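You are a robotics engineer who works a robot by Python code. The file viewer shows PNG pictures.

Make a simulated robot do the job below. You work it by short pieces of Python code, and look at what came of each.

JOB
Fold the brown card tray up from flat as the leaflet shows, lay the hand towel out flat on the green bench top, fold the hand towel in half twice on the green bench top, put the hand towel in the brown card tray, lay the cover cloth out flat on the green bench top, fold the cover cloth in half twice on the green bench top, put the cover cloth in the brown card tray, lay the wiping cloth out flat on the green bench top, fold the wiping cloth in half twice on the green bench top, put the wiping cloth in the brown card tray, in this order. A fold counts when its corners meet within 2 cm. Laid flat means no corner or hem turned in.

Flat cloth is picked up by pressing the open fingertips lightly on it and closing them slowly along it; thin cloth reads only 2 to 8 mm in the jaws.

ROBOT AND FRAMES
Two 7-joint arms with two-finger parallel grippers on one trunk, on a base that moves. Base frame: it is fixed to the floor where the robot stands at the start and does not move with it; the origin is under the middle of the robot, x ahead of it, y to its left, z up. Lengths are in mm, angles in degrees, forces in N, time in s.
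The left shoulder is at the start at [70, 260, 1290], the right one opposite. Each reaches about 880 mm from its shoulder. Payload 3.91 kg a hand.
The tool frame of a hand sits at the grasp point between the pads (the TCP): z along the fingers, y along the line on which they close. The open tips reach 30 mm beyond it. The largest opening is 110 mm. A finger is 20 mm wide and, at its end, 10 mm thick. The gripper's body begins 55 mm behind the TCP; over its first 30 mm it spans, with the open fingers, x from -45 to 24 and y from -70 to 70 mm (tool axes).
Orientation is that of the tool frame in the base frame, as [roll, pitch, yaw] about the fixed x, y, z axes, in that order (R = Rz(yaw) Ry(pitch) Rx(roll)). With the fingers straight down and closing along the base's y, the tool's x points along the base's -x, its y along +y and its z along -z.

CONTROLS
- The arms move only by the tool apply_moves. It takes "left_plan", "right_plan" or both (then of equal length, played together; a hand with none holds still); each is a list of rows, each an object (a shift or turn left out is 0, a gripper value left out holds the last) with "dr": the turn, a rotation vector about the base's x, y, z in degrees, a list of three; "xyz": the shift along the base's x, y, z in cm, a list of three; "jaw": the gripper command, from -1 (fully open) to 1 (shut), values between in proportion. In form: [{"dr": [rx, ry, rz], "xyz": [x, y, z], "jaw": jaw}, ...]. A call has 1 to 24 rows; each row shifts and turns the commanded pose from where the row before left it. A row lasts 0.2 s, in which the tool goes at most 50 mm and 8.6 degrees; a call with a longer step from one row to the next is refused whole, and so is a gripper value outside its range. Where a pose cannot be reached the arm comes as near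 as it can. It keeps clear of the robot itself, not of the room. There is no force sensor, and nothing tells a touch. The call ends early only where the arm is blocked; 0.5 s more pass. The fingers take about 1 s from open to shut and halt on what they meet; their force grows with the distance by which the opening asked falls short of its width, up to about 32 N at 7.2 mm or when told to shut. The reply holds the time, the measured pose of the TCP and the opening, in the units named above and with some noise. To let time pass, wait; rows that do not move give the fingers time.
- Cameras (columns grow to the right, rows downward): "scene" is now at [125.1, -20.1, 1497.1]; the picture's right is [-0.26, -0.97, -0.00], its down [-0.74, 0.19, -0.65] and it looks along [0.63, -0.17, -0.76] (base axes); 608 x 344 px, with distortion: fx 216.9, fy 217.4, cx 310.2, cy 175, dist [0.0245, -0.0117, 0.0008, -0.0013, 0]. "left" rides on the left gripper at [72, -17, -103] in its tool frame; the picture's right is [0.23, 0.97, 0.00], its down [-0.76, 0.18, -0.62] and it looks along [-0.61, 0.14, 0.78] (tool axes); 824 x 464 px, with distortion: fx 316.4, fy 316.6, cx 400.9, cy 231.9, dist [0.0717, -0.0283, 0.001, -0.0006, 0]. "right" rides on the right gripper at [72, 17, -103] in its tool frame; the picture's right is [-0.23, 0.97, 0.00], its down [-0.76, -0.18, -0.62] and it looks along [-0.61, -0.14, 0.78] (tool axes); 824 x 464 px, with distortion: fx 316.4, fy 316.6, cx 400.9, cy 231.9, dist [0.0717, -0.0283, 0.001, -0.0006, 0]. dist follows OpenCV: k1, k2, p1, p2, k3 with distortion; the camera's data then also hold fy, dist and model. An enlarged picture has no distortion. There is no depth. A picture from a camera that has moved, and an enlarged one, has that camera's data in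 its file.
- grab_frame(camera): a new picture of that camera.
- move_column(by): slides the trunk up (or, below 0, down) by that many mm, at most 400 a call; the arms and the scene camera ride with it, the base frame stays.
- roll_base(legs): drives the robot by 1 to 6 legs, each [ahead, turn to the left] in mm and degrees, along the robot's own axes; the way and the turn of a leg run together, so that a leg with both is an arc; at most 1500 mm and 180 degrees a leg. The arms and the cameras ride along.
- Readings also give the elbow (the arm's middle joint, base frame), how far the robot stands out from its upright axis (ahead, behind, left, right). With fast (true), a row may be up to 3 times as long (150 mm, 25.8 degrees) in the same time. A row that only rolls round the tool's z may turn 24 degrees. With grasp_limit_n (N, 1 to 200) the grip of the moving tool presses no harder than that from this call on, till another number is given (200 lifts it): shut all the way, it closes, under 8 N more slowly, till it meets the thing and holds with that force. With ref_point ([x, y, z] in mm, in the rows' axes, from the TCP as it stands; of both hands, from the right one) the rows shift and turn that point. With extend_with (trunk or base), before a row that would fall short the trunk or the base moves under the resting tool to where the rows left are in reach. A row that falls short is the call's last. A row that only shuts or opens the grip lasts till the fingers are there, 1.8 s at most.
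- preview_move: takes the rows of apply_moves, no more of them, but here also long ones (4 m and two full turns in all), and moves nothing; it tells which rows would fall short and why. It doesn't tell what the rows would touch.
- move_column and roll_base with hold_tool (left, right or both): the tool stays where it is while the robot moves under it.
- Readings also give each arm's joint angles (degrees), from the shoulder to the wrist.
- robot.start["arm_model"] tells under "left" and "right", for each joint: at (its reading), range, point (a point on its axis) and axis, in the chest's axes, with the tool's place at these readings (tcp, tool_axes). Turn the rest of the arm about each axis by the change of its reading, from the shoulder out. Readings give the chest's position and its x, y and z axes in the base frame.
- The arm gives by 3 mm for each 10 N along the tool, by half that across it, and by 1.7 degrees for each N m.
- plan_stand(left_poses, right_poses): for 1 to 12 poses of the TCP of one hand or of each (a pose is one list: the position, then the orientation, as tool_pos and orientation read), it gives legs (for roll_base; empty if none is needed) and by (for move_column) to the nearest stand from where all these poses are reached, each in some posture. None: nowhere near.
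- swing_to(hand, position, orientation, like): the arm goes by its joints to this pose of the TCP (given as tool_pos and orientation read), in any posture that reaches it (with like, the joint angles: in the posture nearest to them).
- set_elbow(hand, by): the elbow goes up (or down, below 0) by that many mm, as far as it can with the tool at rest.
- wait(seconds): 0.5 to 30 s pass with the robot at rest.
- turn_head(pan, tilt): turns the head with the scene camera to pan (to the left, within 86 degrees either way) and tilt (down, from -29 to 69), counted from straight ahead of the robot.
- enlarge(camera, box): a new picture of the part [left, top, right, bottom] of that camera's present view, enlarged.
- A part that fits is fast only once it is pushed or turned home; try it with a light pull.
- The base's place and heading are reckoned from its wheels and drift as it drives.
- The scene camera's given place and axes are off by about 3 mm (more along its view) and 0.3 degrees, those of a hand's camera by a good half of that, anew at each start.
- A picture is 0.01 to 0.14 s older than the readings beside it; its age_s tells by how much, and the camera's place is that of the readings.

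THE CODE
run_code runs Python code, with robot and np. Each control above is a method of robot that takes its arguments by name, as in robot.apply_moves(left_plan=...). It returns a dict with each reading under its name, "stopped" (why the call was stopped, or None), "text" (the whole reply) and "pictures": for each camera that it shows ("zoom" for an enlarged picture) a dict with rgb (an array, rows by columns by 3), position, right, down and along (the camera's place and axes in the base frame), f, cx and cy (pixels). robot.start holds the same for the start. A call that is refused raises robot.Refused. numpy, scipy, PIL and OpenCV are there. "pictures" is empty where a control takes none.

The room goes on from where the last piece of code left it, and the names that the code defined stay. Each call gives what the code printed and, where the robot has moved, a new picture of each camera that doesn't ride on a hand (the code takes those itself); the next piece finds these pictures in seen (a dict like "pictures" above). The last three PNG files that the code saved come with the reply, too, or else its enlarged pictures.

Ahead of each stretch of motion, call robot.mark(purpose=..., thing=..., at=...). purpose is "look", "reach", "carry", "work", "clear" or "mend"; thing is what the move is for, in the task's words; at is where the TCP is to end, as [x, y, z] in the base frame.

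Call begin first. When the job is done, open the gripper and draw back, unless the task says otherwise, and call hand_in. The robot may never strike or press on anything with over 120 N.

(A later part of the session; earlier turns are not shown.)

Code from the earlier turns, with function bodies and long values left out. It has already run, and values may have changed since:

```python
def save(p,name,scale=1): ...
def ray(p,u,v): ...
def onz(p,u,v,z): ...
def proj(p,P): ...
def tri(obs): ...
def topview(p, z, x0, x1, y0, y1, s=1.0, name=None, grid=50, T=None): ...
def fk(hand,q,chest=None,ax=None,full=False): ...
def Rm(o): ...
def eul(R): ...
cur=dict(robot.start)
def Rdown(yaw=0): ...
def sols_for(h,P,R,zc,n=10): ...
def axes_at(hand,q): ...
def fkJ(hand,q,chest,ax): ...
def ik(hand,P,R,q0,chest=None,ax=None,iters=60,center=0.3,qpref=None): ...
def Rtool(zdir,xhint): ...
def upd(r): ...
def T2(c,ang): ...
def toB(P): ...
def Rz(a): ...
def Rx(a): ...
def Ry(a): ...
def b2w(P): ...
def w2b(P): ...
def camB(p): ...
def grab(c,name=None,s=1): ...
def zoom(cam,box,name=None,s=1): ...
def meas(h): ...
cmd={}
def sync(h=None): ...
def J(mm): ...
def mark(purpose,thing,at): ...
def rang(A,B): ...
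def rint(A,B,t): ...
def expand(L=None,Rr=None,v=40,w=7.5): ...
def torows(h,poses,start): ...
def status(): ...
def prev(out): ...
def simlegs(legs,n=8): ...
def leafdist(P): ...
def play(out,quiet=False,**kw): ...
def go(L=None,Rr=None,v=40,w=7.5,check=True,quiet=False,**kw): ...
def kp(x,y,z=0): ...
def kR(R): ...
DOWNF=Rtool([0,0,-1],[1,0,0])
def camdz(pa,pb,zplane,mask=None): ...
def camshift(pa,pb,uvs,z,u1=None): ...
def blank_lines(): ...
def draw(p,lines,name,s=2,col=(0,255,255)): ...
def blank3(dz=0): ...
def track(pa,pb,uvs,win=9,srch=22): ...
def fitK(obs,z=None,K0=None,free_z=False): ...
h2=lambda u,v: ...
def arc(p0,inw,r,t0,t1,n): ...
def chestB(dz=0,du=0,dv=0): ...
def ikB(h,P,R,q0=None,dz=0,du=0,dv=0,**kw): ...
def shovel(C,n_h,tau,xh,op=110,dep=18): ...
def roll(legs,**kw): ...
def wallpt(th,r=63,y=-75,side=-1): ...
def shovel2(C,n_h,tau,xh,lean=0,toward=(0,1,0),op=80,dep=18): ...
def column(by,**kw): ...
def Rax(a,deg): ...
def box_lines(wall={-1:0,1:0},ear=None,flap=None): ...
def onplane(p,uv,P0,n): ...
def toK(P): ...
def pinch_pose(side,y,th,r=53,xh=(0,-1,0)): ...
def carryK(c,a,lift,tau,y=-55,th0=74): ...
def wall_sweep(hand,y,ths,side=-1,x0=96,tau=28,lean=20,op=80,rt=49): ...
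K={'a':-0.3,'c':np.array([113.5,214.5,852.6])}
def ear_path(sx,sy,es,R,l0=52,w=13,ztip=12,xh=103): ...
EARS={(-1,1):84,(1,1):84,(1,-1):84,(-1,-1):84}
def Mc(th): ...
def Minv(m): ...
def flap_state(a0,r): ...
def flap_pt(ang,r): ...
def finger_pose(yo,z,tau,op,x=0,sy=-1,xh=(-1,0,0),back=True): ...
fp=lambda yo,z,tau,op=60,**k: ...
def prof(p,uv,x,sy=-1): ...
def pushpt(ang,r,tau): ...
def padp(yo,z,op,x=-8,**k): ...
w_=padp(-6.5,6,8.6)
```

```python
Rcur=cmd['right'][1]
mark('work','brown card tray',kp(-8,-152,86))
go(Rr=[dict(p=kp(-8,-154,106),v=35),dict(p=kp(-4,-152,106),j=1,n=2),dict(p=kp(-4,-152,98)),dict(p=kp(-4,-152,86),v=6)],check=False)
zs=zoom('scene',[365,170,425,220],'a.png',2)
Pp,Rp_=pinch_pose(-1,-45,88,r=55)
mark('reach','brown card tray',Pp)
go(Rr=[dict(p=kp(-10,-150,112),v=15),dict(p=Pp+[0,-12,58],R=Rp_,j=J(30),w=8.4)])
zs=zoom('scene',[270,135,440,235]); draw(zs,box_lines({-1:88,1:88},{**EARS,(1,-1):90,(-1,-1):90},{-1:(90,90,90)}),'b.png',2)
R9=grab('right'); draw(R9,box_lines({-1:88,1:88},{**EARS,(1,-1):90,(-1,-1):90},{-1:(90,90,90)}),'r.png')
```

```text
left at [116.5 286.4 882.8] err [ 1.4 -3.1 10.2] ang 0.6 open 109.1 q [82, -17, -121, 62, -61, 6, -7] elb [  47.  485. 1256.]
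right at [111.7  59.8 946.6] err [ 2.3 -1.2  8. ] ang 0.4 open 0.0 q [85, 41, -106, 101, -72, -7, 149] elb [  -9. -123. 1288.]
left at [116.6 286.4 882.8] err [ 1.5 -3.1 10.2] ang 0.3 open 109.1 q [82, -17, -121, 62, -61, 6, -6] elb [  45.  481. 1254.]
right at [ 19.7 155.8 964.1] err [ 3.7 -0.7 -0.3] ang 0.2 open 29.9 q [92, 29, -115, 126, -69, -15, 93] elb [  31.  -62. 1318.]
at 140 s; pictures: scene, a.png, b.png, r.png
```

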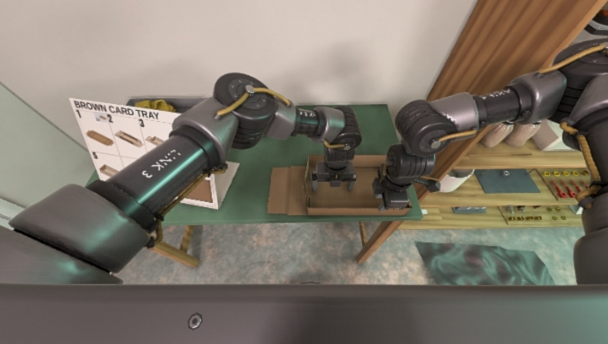

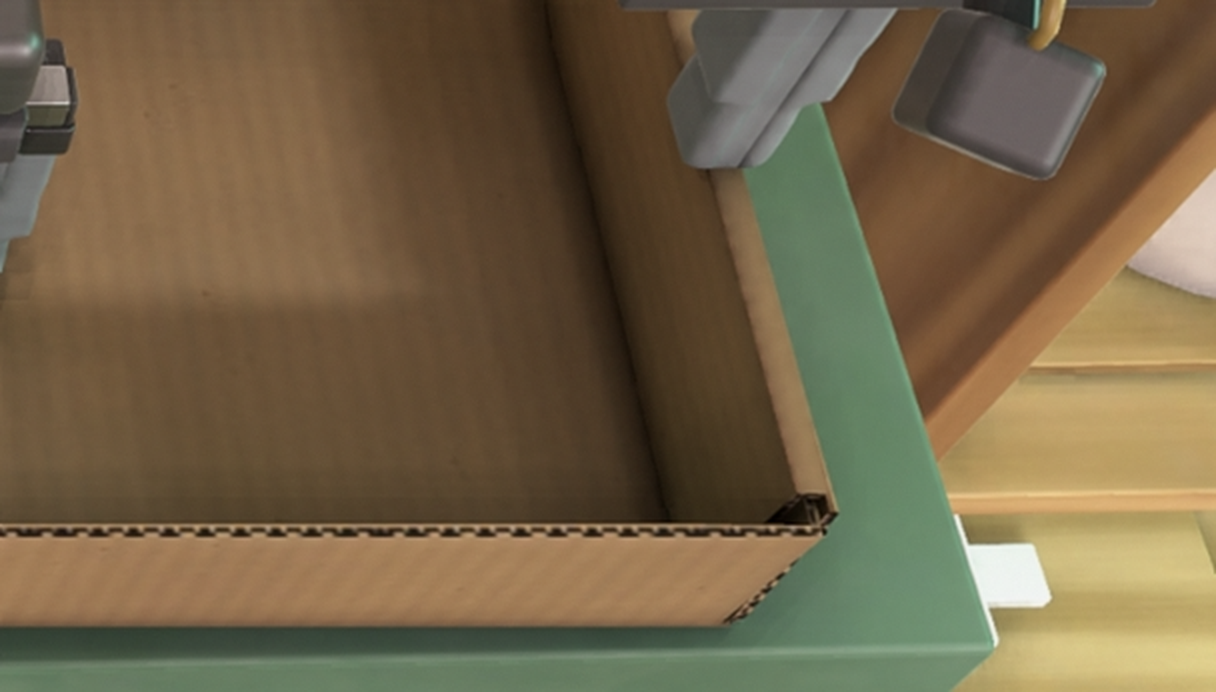

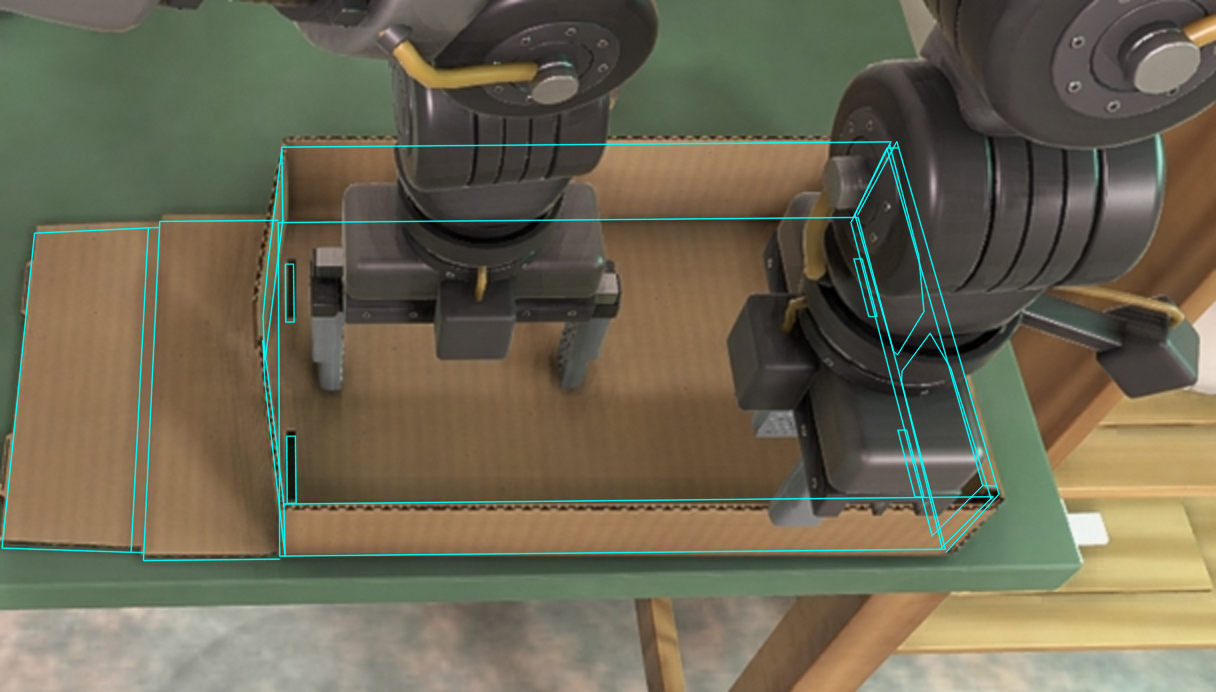

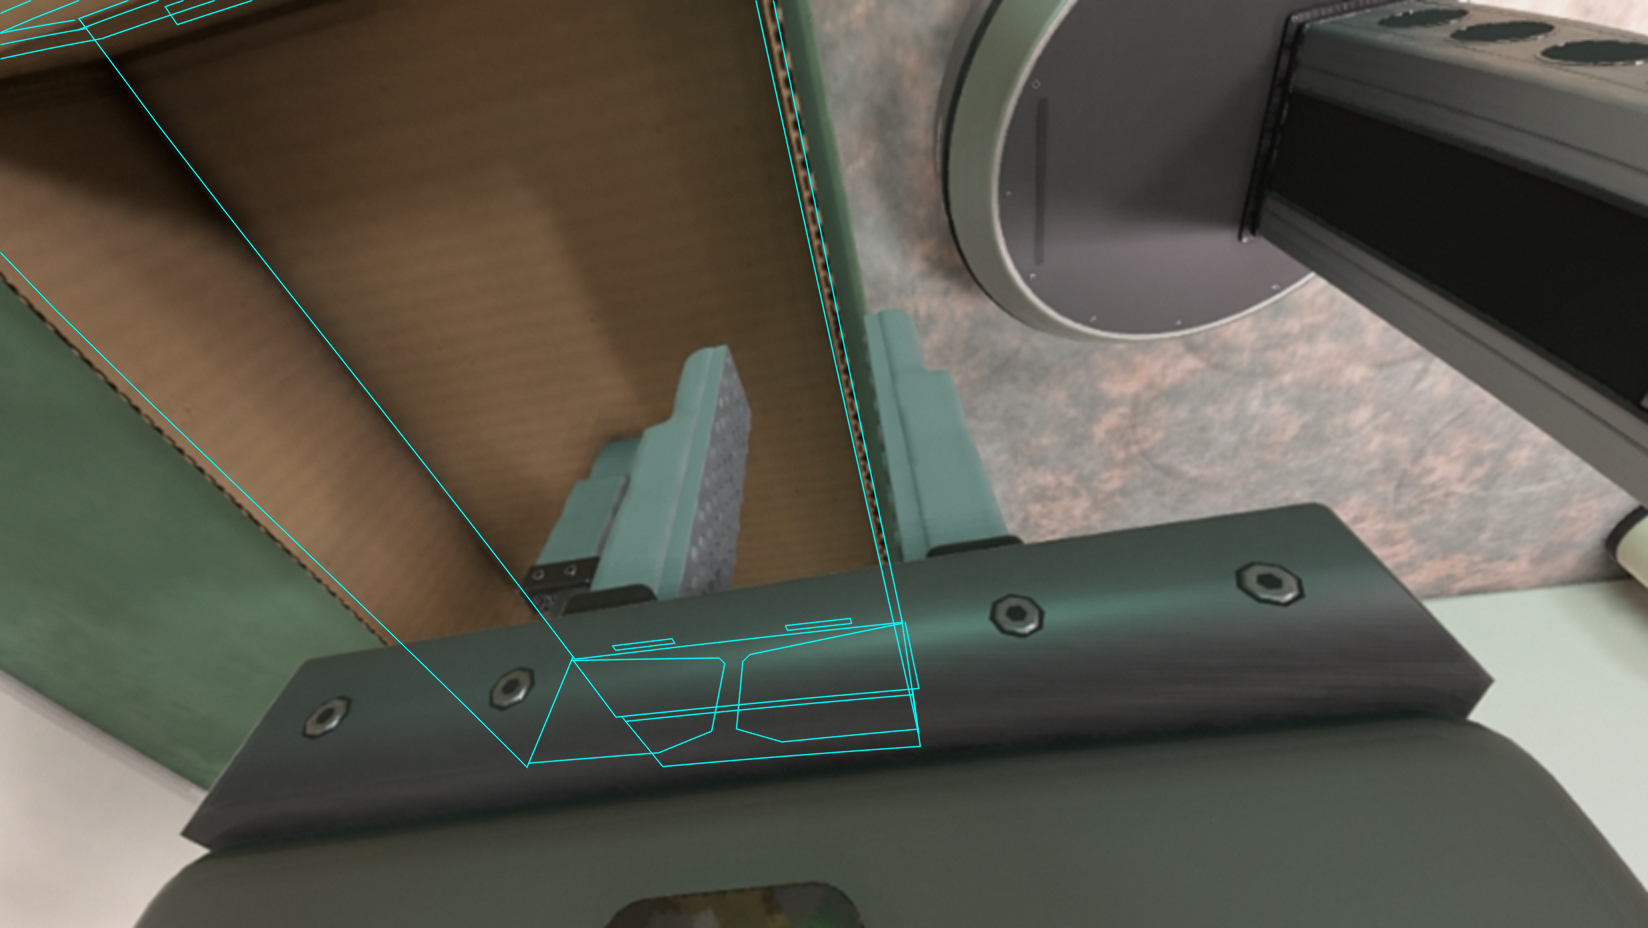

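```python
def trim(h,f=0.7,zonly=False):
    p,R=meas(h); cmd[h]=(cmd[h][0]+f*(p-cmd[h][0]),cmd[h][1])
trim('right')
K['c']=K['c']+np.array([0.7,0,0])
Pp,Rp_=pinch_pose(-1,-45,86,r=55)
go(Rr=[dict(p=Pp,R=Rp_,v=25),dict(j=1)],quiet=True)
mark('clear','brown card tray',[20,520,1000])
go(L=[dict(d=[0,0,100],v=30),dict(p=[40,510,1000],R=Rz(10)@DOWNF)],quiet=True)
def carryK(c,a,lift,tau,y=-45,r=55):
    t=np.radians(90-tau); d=np.array([-np.cos(t),0,np.sin(t)])
    P=np.array([-96,y,-1.2+lift])+d*r
    return np.array([c[0],c[1],852.6])+Rz(a)@P, Rz(a)@Rtool(-d,(0,-1,0))
c0=K['c'][:2]; a0=K['a']; c1=np.array([114,220.])
Wt=[dict(zip('pR',carryK(c0,a0,22,6)),v=12)]
for s in np.linspace(0,1,13)[1:]:
    P,R=carryK(c0+(c1-c0)*s,a0+(180-a0)*s,25,6); Wt.append(dict(p=P,R=R))
mark('carry','brown card tray',carryK(c1,180,0,4)[0])
go(Rr=Wt)
zs=zoom('scene',[235,115,465,275],'c.png',2)
```

```text
left at [ 39.7 512.  999.1] err [-0.3  2.  -0.9] ang 0.3 open 109.3 q [95, 22, -111, 122, -72, -6, 20] elb [  63.  732. 1342.]
right at [215.7 267.1 931.5] err [-0.   2.1  0.4] ang 0.3 open 2.4 q [92, -2, -131, 60, -56, 26, -113] elb [  68.  137. 1309.]
at 154 s; pictures: scene, c.png
```

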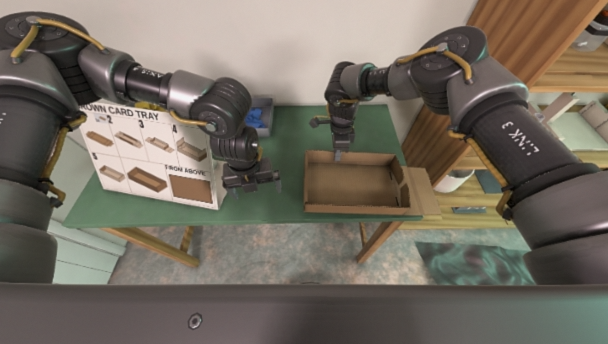

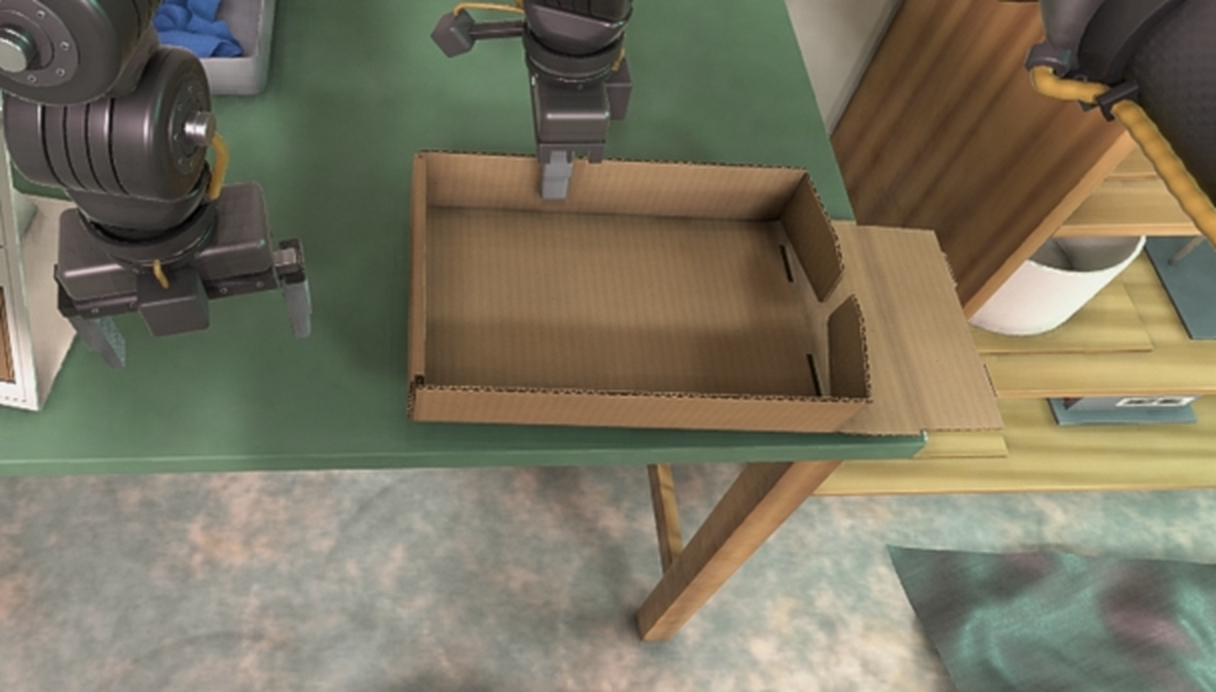

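```python
go(Rr=[dict(zip('pR',carryK(c1,180,0,4)),v=9),dict(j=J(30),n=2)],quiet=True)
K={'a':0.,'c':np.array([114,221,852.6])}
Pre=[fp(140,30,30),fp(136,-16,30)]
mark('reach','brown card tray',Pre[1]['p'])
Rp=[dict(d=[2,0,52],v=30),dict(p=kp(60,-100,125),R=Rz(-20)@DOWNF,w=8.4),dict(p=kp(0,-250,115),R=Rtool([0,.2,-1],[-.35,-1,0]),w=8.4,j=J(60))]
Lp=[{},dict(p=[70,450,990],R=Rz(5)@DOWNF,j=-1),dict(p=kp(0,72,115),R=DOWNF)]
go(L=Lp,Rr=Rp)
zs=zoom('scene',[280,135,450,235]); draw(zs,box_lines({-1:86,1:86},{(1,1):90,(-1,1):90,(1,-1):82,(-1,-1):82},{1:(90,90,90)}),'b.png',2)
```

```text
left at [115.4 291.7 967.7] err [ 1.4 -1.3  0.1] ang 0.4 open 109.3 q [93, -14, -114, 74, -67, 9, 0] elb [  59.  507. 1321.]
right at [112.8 -28.7 967.3] err [-1.2  0.3 -0.3] ang 0.4 open 60.0 q [86, 56, -103, 97, -67, 4, 59] elb [ -82. -198. 1296.]
at 164 s; pictures: scene, b.png
```

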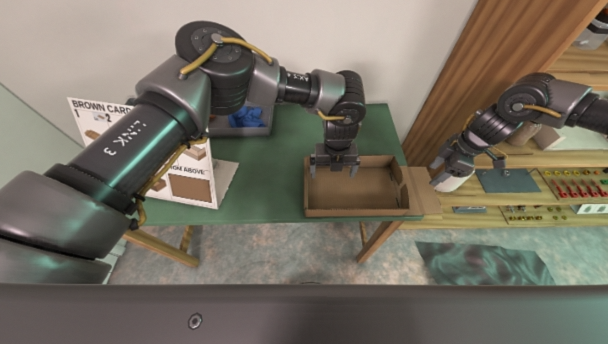

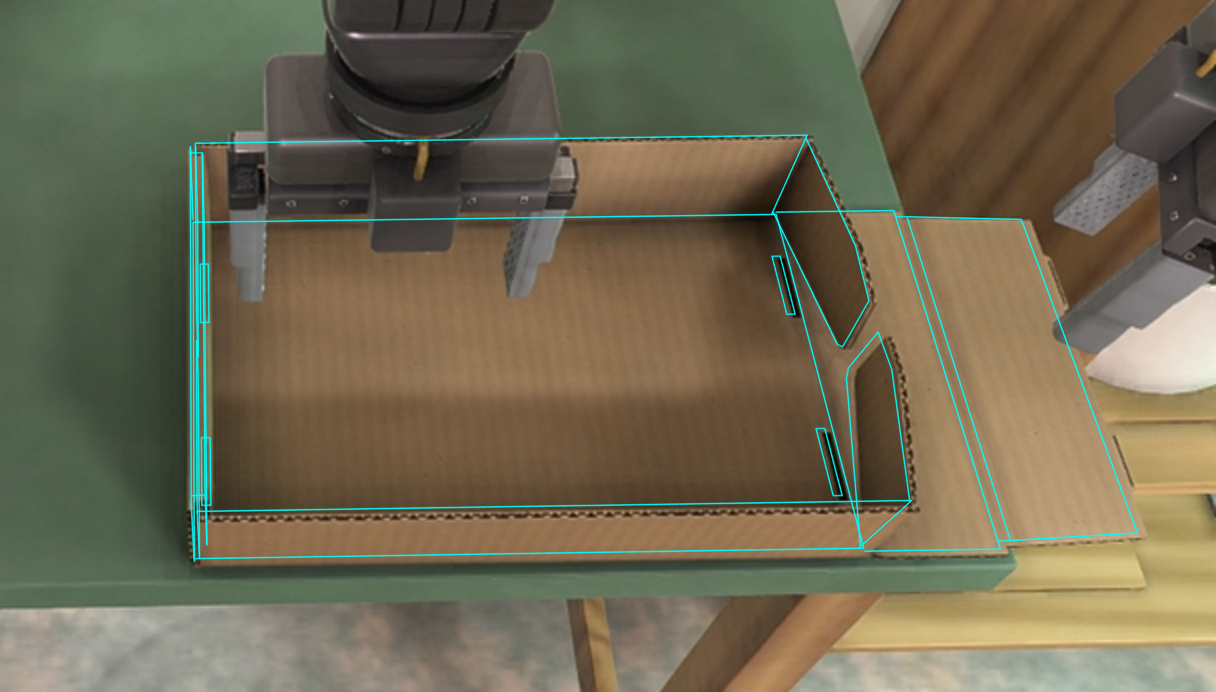

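```python
K={'a':0.1,'c':np.array([112.3,218.8,852.6])}
Pre=[fp(141,28,30),fp(137,-16,30)]
go(L=[dict(p=kp(0,72,45),R=kR(DOWNF)),dict(p=kp(0,72,20),v=8)],Rr=[dict(Pre[0],w=8.4),dict(Pre[1],v=15)],quiet=True)
R9=grab('right'); draw(R9,box_lines({-1:86,1:86},{(1,1):90,(-1,1):90,(1,-1):82,(-1,-1):82},{1:(90,90,90)}),'r.png')
status()
```

```text
left at [111.8 289.7 883.8] err [-0.4 -1.1 11.2] ang 0.4 open 109.2 q [82, -17, -121, 64, -61, 5, -5] elb [  45.  488. 1255.]
right at [ 105.1 -123.8  842.5] err [ 0.2  1.  -0.1] ang 0.2 open 60.0 q [64, 54, -98, 55, -56, 33, 93] elb [ -91. -185. 1207.]
at 168 s; pictures: scene, r.png
```

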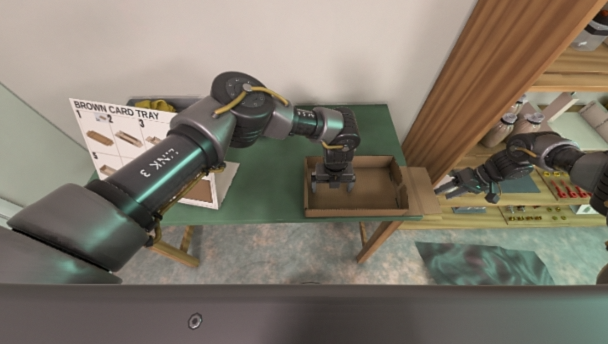

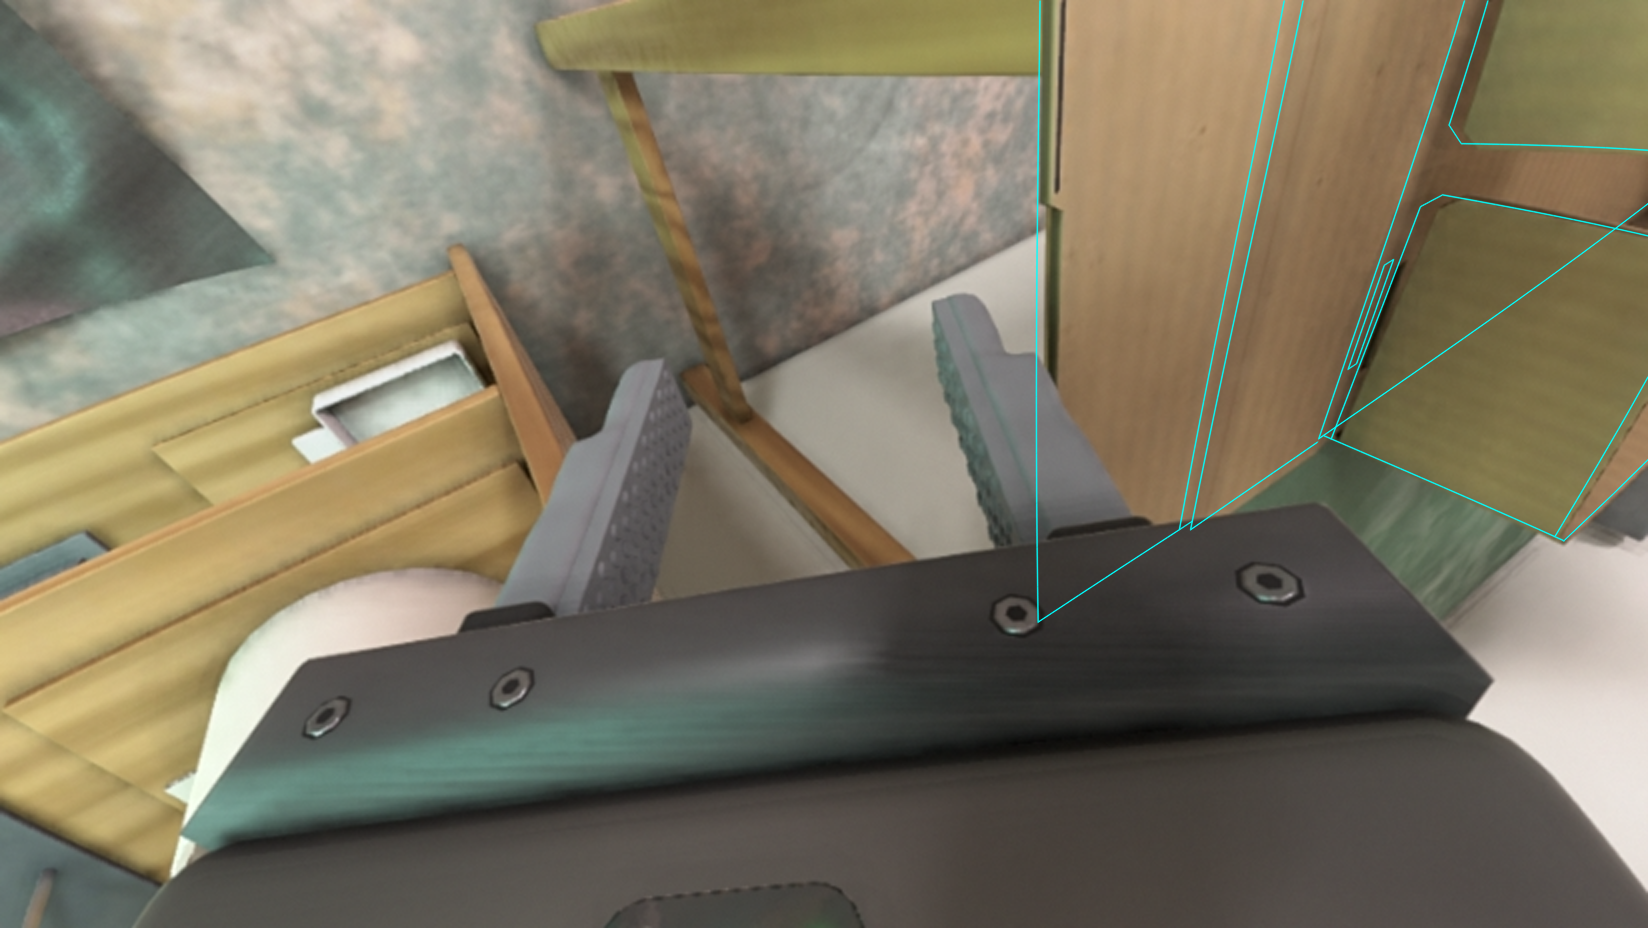

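```python
K['c'][1]=220.3
path=[(124,-13,30),(123,-1,30),(121,14,30),(112.5,40,30),(98,62,30),(84,77,30),(66,93,27),(53,101,24)]
W=[dict(fp(*a),v=15) for a in path]
seq=[((60,14,13),20),((70,18,16),18),((79,23,21),15),((84,30,27),11),((86,38,36),6),((87,47,45),2)]
for ang,tau in seq:
    P=pushpt(ang,47,tau); W.append(dict(fp(P[0],P[1],tau),v=15))
mark('work','brown card tray',padp(-6.5,6,8.6)['p'])
go(Rr=W)
BX=lambda f:box_lines({-1:86,1:86},{(1,1):90,(-1,1):90,(1,-1):90,(-1,-1):90},{1:(90,90,90),-1:f})
R9=grab('right'); draw(R9,BX((87,47,45)),'r.png')
zs=zoom('scene',[350,145,450,225],'b.png',2)
```

```text
left at [111.9 289.7 883.8] err [-0.3 -1.1 11.2] ang 0.3 open 109.2 q [83, -16, -120, 64, -61, 5, -4] elb [  47.  487. 1261.]
right at [105.4  72.  953.6] err [0.9 1.9 1.9] ang 0.2 open 59.7 q [86, 42, -104, 105, -72, -7, 151] elb [ -15. -129. 1287.]
at 174 s; pictures: scene, r.png, b.png
```

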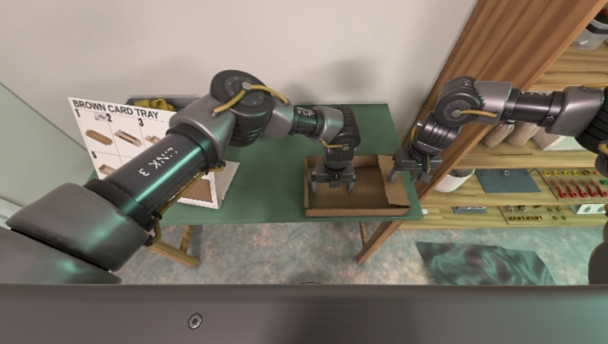

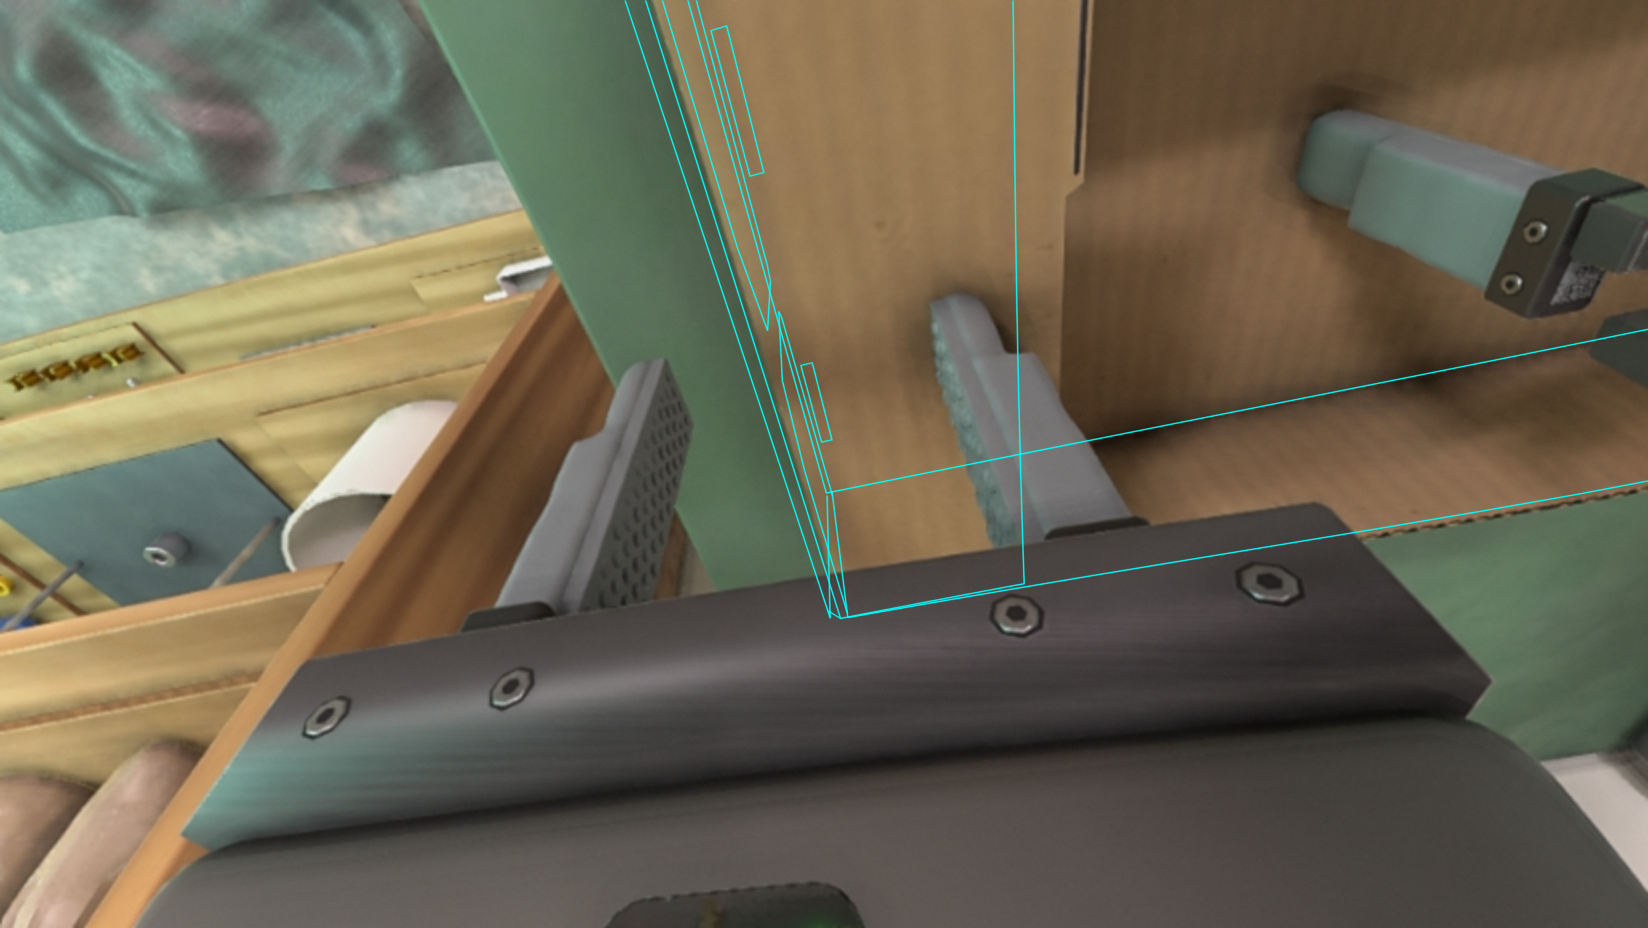

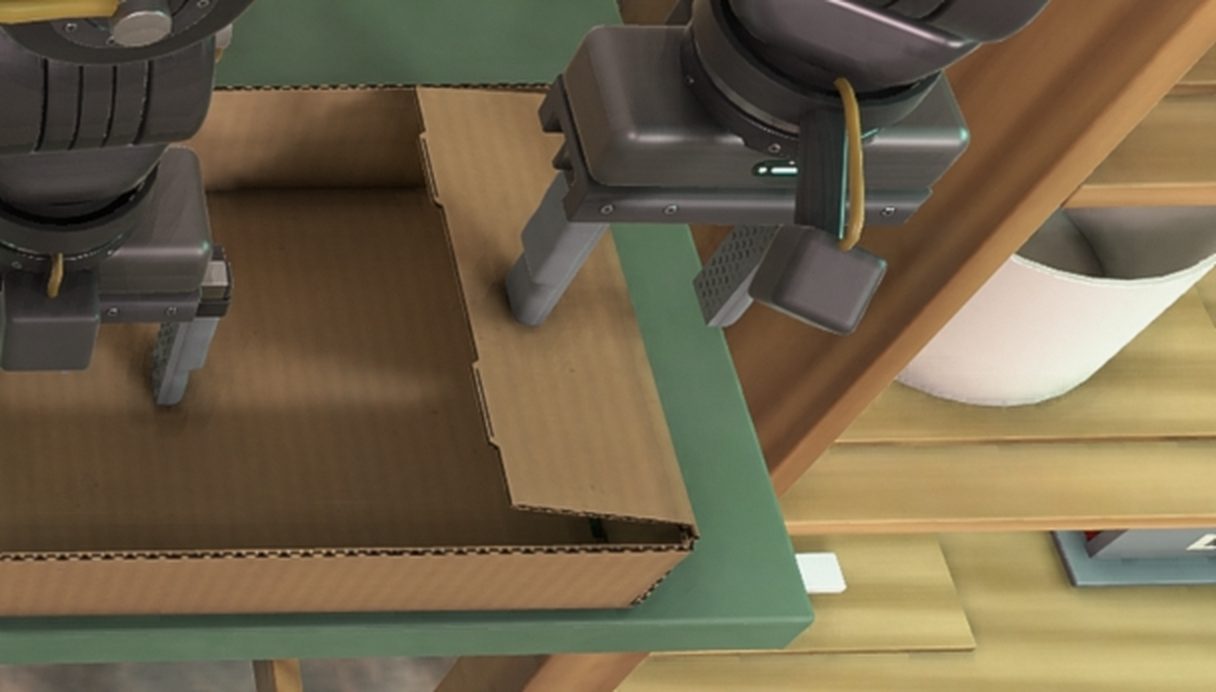

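```python
W=[dict(padp(-38,64,54),n=2),dict(padp(-37,56,47),n=2),dict(padp(-35,47,42),n=2),dict(padp(-31,38,37),n=2),dict(padp(-26,28,31),n=2),dict(padp(-23,18,28),n=1),dict(padp(-23,6,28),n=2)]
go(Rr=W)
zs=zoom('scene',[365,170,425,220],'a.png',2)
w_=padp(-6.5,6,8.6); w_['j']=1
go(Rr=[dict(w_,n=2),dict(j=1)],check=False)
R9=grab('right','r.png',2)
zs=zoom('scene',[365,170,425,220],'b.png',2)
```

```text
left at [111.8 289.7 883.8] err [-0.4 -1.1 11.2] ang 0.3 open 109.2 q [83, -17, -120, 64, -61, 5, -5] elb [  47.  487. 1261.]
right at [103.9  76.7 892.3] err [-0.6  4.4  3.7] ang 0.4 open 28.7 q [79, 39, -106, 98, -68, -12, 147] elb [  -7. -113. 1246.]
left at [111.8 289.9 883.8] err [-0.4 -0.9 11.2] ang 0.4 open 109.2 q [83, -16, -120, 64, -61, 5, -5] elb [  47.  487. 1261.]
right at [105.   66.7 893.7] err [0.4 1.2 5.1] ang 0.3 open 9.2 q [79, 40, -106, 98, -68, -12, 146] elb [ -12. -117. 1250.]
at 177 s; pictures: scene, a.png, r.png, b.png
```

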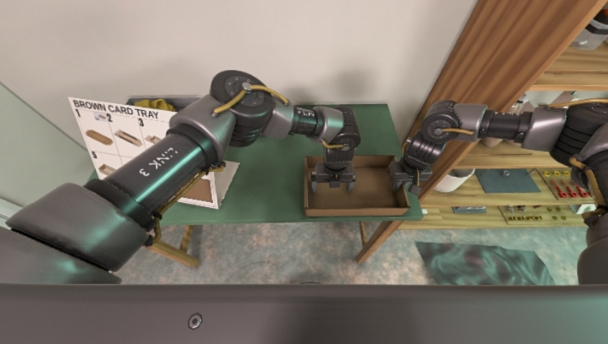

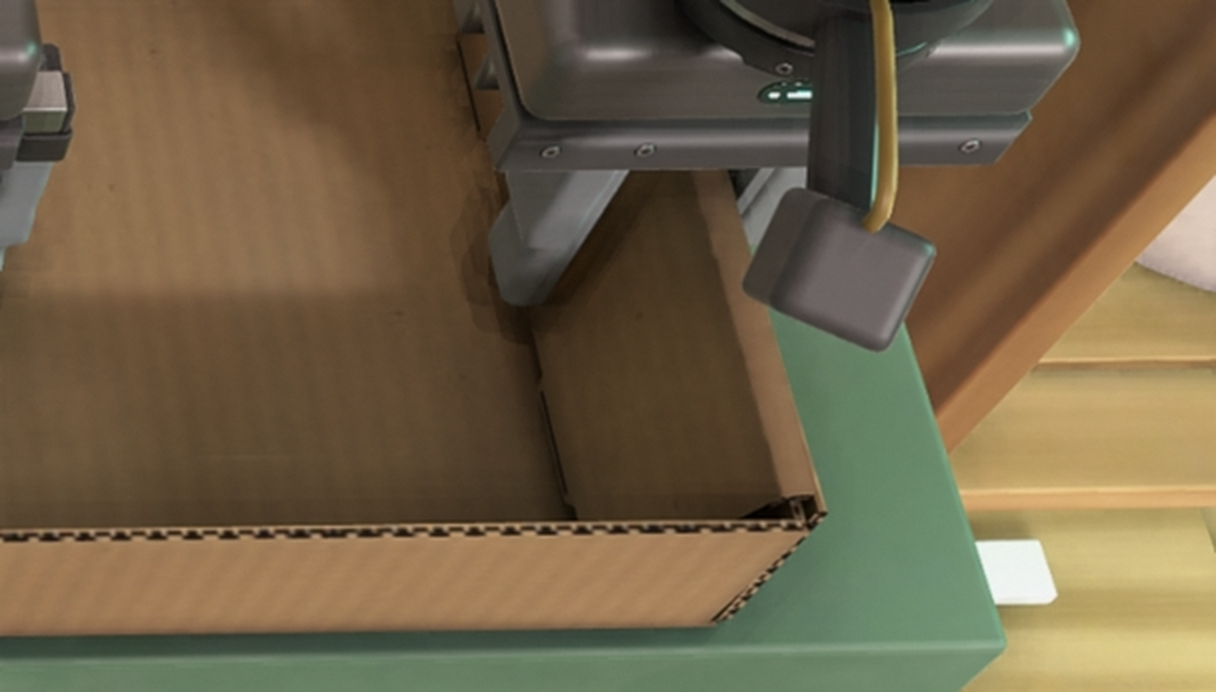

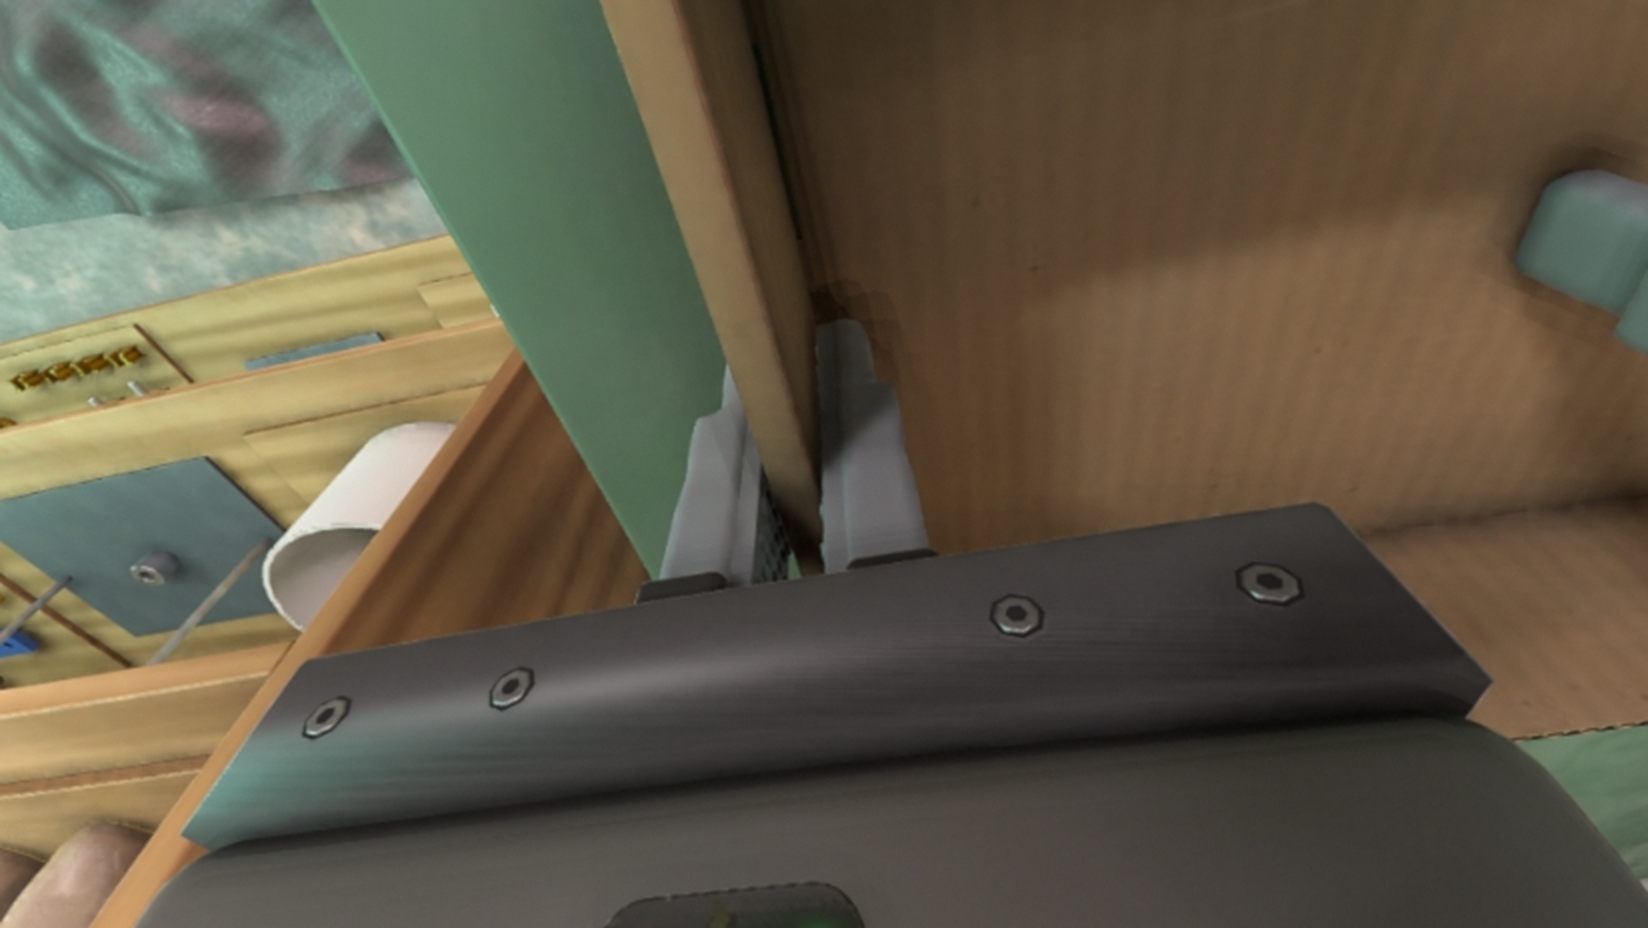

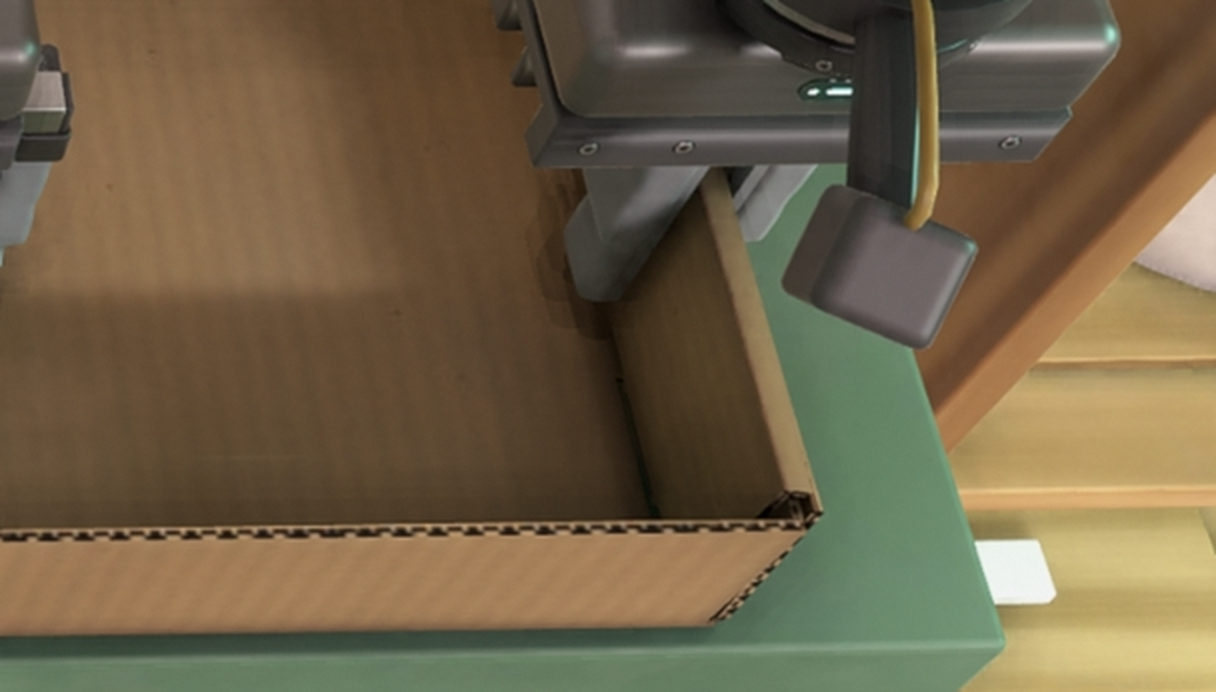

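```python
go(Rr=[dict(d=[0,0,-5]),dict(d=[0,0,-5],n=2)],check=False)
go(Rr=[dict(d=[0,0,11],n=2),dict(j=J(16),n=2),dict(j=J(30),n=1)],check=False,quiet=True)
R9=grab('right','r.png',2)
zs=zoom('scene',[365,170,425,220],'a.png',2)
```

```text
left at [111.7 289.8 883.9] err [-0.5 -1.  11.3] ang 0.7 open 109.2 q [83, -17, -121, 64, -61, 5, -5] elb [  45.  486. 1257.]
right at [103.8  66.2 892.6] err [-0.8  0.7 14. ] ang 0.1 open 9.2 q [78, 39, -106, 98, -68, -12, 146] elb [ -10. -114. 1248.]
at 180 s; pictures: scene, r.png, a.png
```

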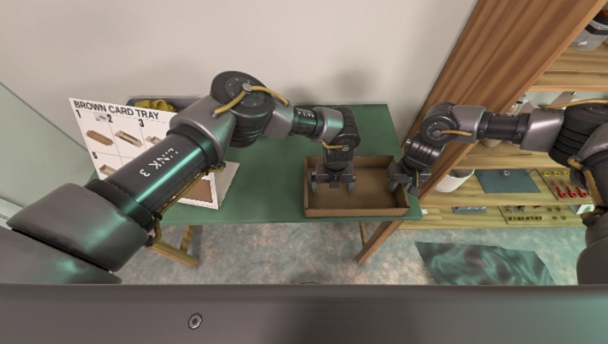

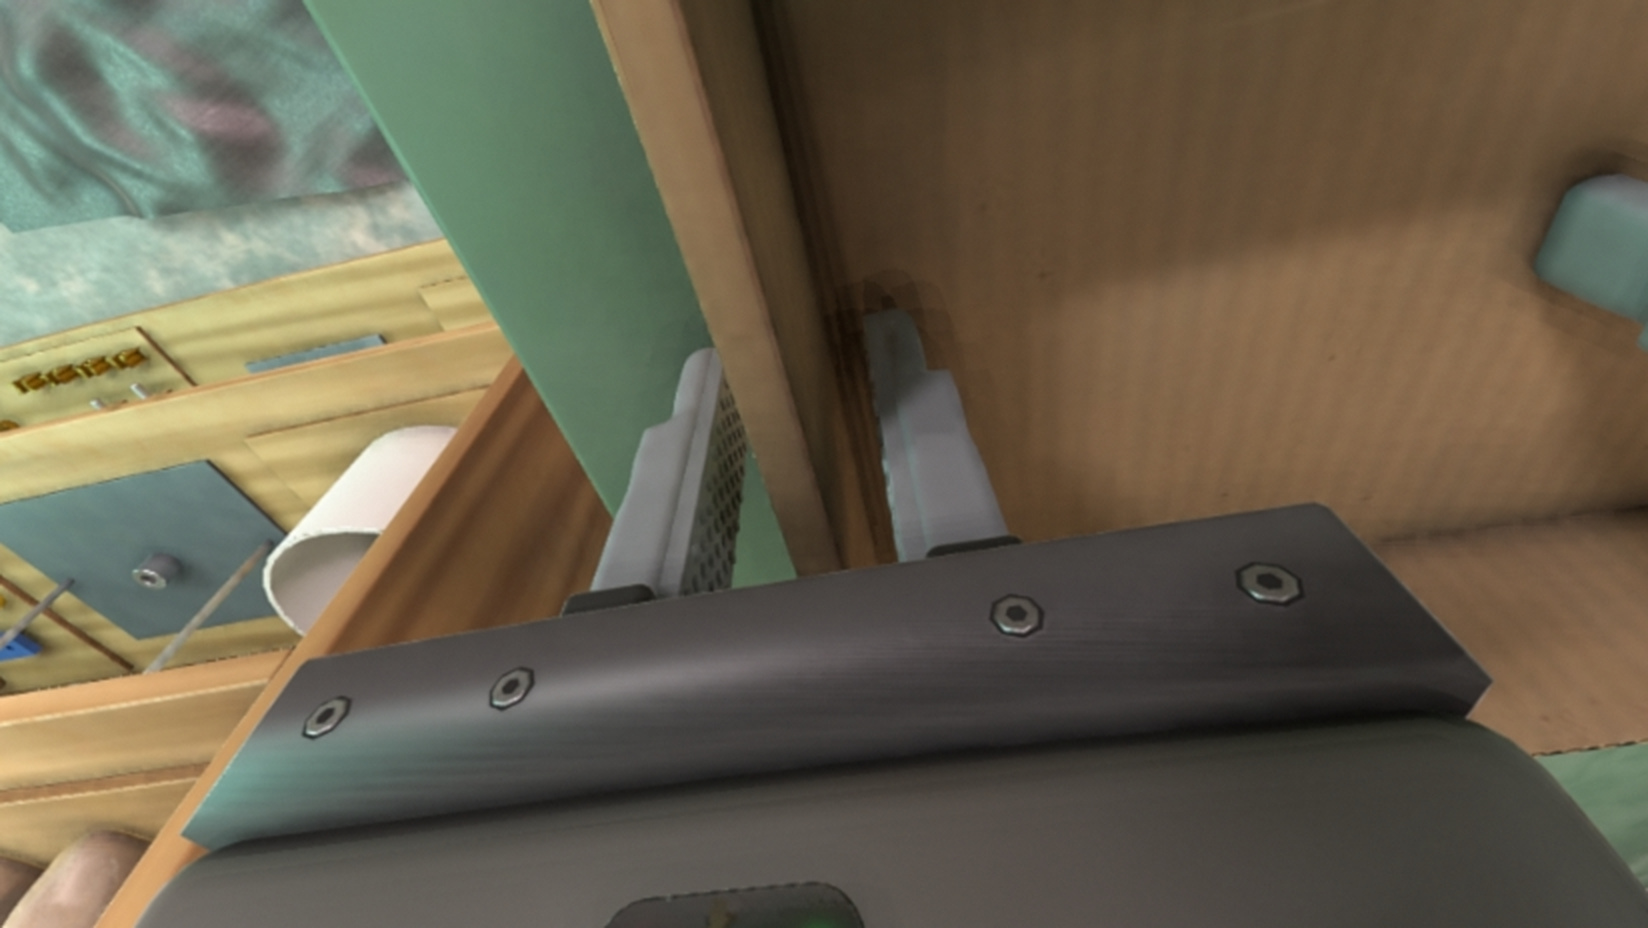

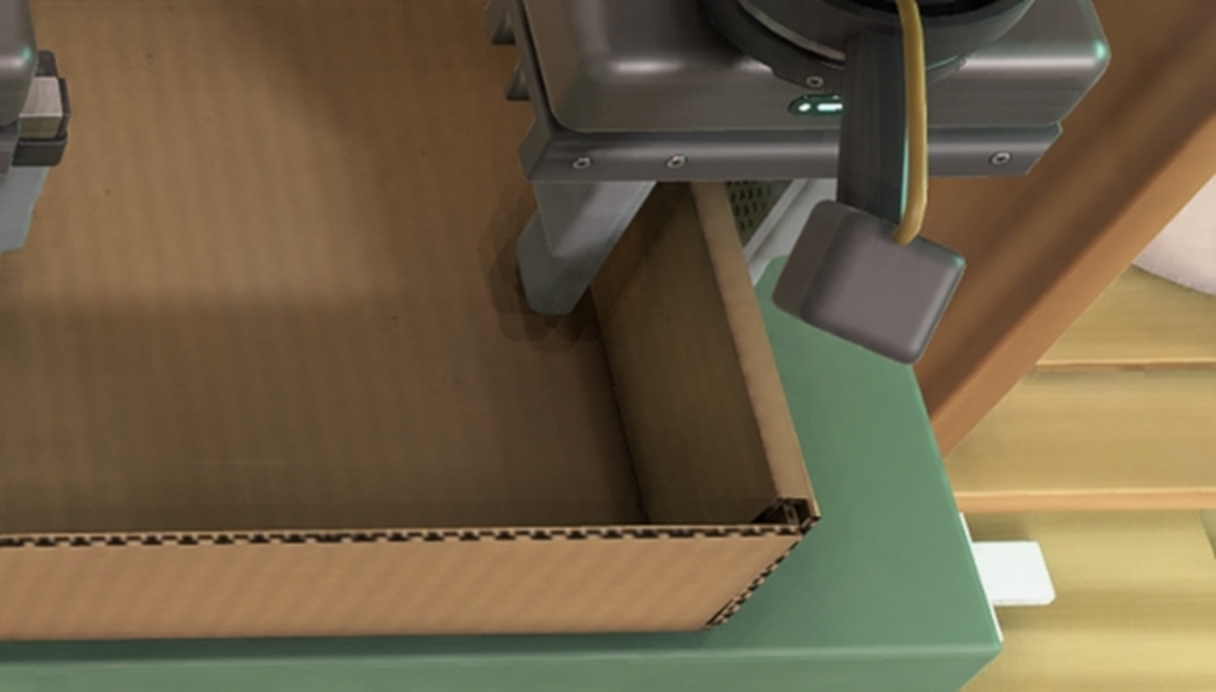

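```python
def endgrip(c,tilt,x=-55,lift=0):
    R=Rtool([np.sin(np.radians(tilt)),0,-np.cos(np.radians(tilt))],[-1,0,0])
    return np.array([c[0]+x,c[1]-154,852.6+50+lift]),R
for tilt in(30,38,45):
    q=np.array(cur['right_joint angles'])
    for c in[(112,220),(280,270),(455,320)]:
        P,R=endgrip(c,tilt); q,e,pts=ikB('right',P,R,q0=q); print(tilt,P,q.round(),round(e,1),pts[3])
```

```text
30 [ 57.   66.  902.6] [ 54.  53. -85. 125. -60. -57. 142.] 0.0 [-112.3 -181.9 1174.8]
30 [225.  116.  902.6] [ 54.  35. -67.  91. -61. -48. 120.] 0.0 [ -43.3  -91.1 1138.4]
30 [400.  166.  902.6] [ 65.   6. -55.  26. -40. -36.  73.] 0.0 [  38.2   89.  1174. ]
38 [ 57.   66.  902.6] [ 39.  58. -77. 126. -31. -66. 111.] 0.0 [-167.5 -199.8 1148.4]
38 [225.  116.  902.6] [ 43.  36. -58.  96. -47. -57. 104.] 0.0 [ -83.1  -99.8 1097.9]
38 [400.  166.  902.6] [ 59.  12. -57.  42. -32. -39.  76.] 0.0 [  17.7   50.7 1139.8]
45 [ 57.   66.  902.6] [ 29.  58. -83. 126.  24. -65.  64.] 0.0 [-201.8 -199.7 1124.2]
45 [225.  116.  902.6] [ 39.  39. -61.  99. -25. -59.  89.] 0.0 [-105.9 -112.3 1087.8]
45 [400.  166.  902.6] [ 55.  14. -59.  50. -21. -40.  73.] 0.0 [   0.9   33.1 1117.4]
at 180 s; pictures: none, as the robot has not moved
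```

```python
go(Rr=[dict(p=kp(-8,-154,106),v=35),dict(p=kp(-4,-152,106),j=1,n=2),dict(p=kp(-4,-152,98)),dict(p=kp(-4,-152,86),v=6)],check=False)
zs=zoom('scene',[365,170,425,220],'a.png',2)
c0=K['c'][:2]
P,R=endgrip(c0,38,x=-50)
mark('reach','brown card tray',P)
go(Rr=[dict(p=kp(-4,-153,112),v=15),dict(p=P+[5,0,48],R=rint(cmd['right'][1],R,.75),j=J(32)),dict(p=P,R=R,v=20),dict(j=1)],
   L=[dict(d=[0,0,40]),dict(p=[90,430,1005],R=Rz(10)@DOWNF),dict(p=[60,500,1010]),{}])
zs=zoom('scene',[280,135,450,235],'b.png',2)
```

```text
left at [111.8 289.9 883.8] err [-0.4 -0.9 11.2] ang 0.4 open 109.2 q [82, -17, -121, 64, -61, 5, -5] elb [  45.  486. 1258.]
right at [107.2  70.8 946.1] err [-1.4  2.5  7.5] ang 0.2 open 0.0 q [85, 40, -106, 103, -72, -8, 151] elb [  -7. -119. 1285.]
left at [  58.3  499.4 1012.9] err [-1.7 -0.6  2.9] ang 0.2 open 109.7 q [99, 19, -112, 119, -70, -2, 19] elb [  64.  716. 1363.]
right at [ 62.3  65.2 903.7] err [-0.  -1.1  1.1] ang 0.2 open 0.0 q [62, 56, -106, 126, -23, -64, 120] elb [-115. -196. 1200.]
at 186 s; pictures: scene, a.png, b.png
```

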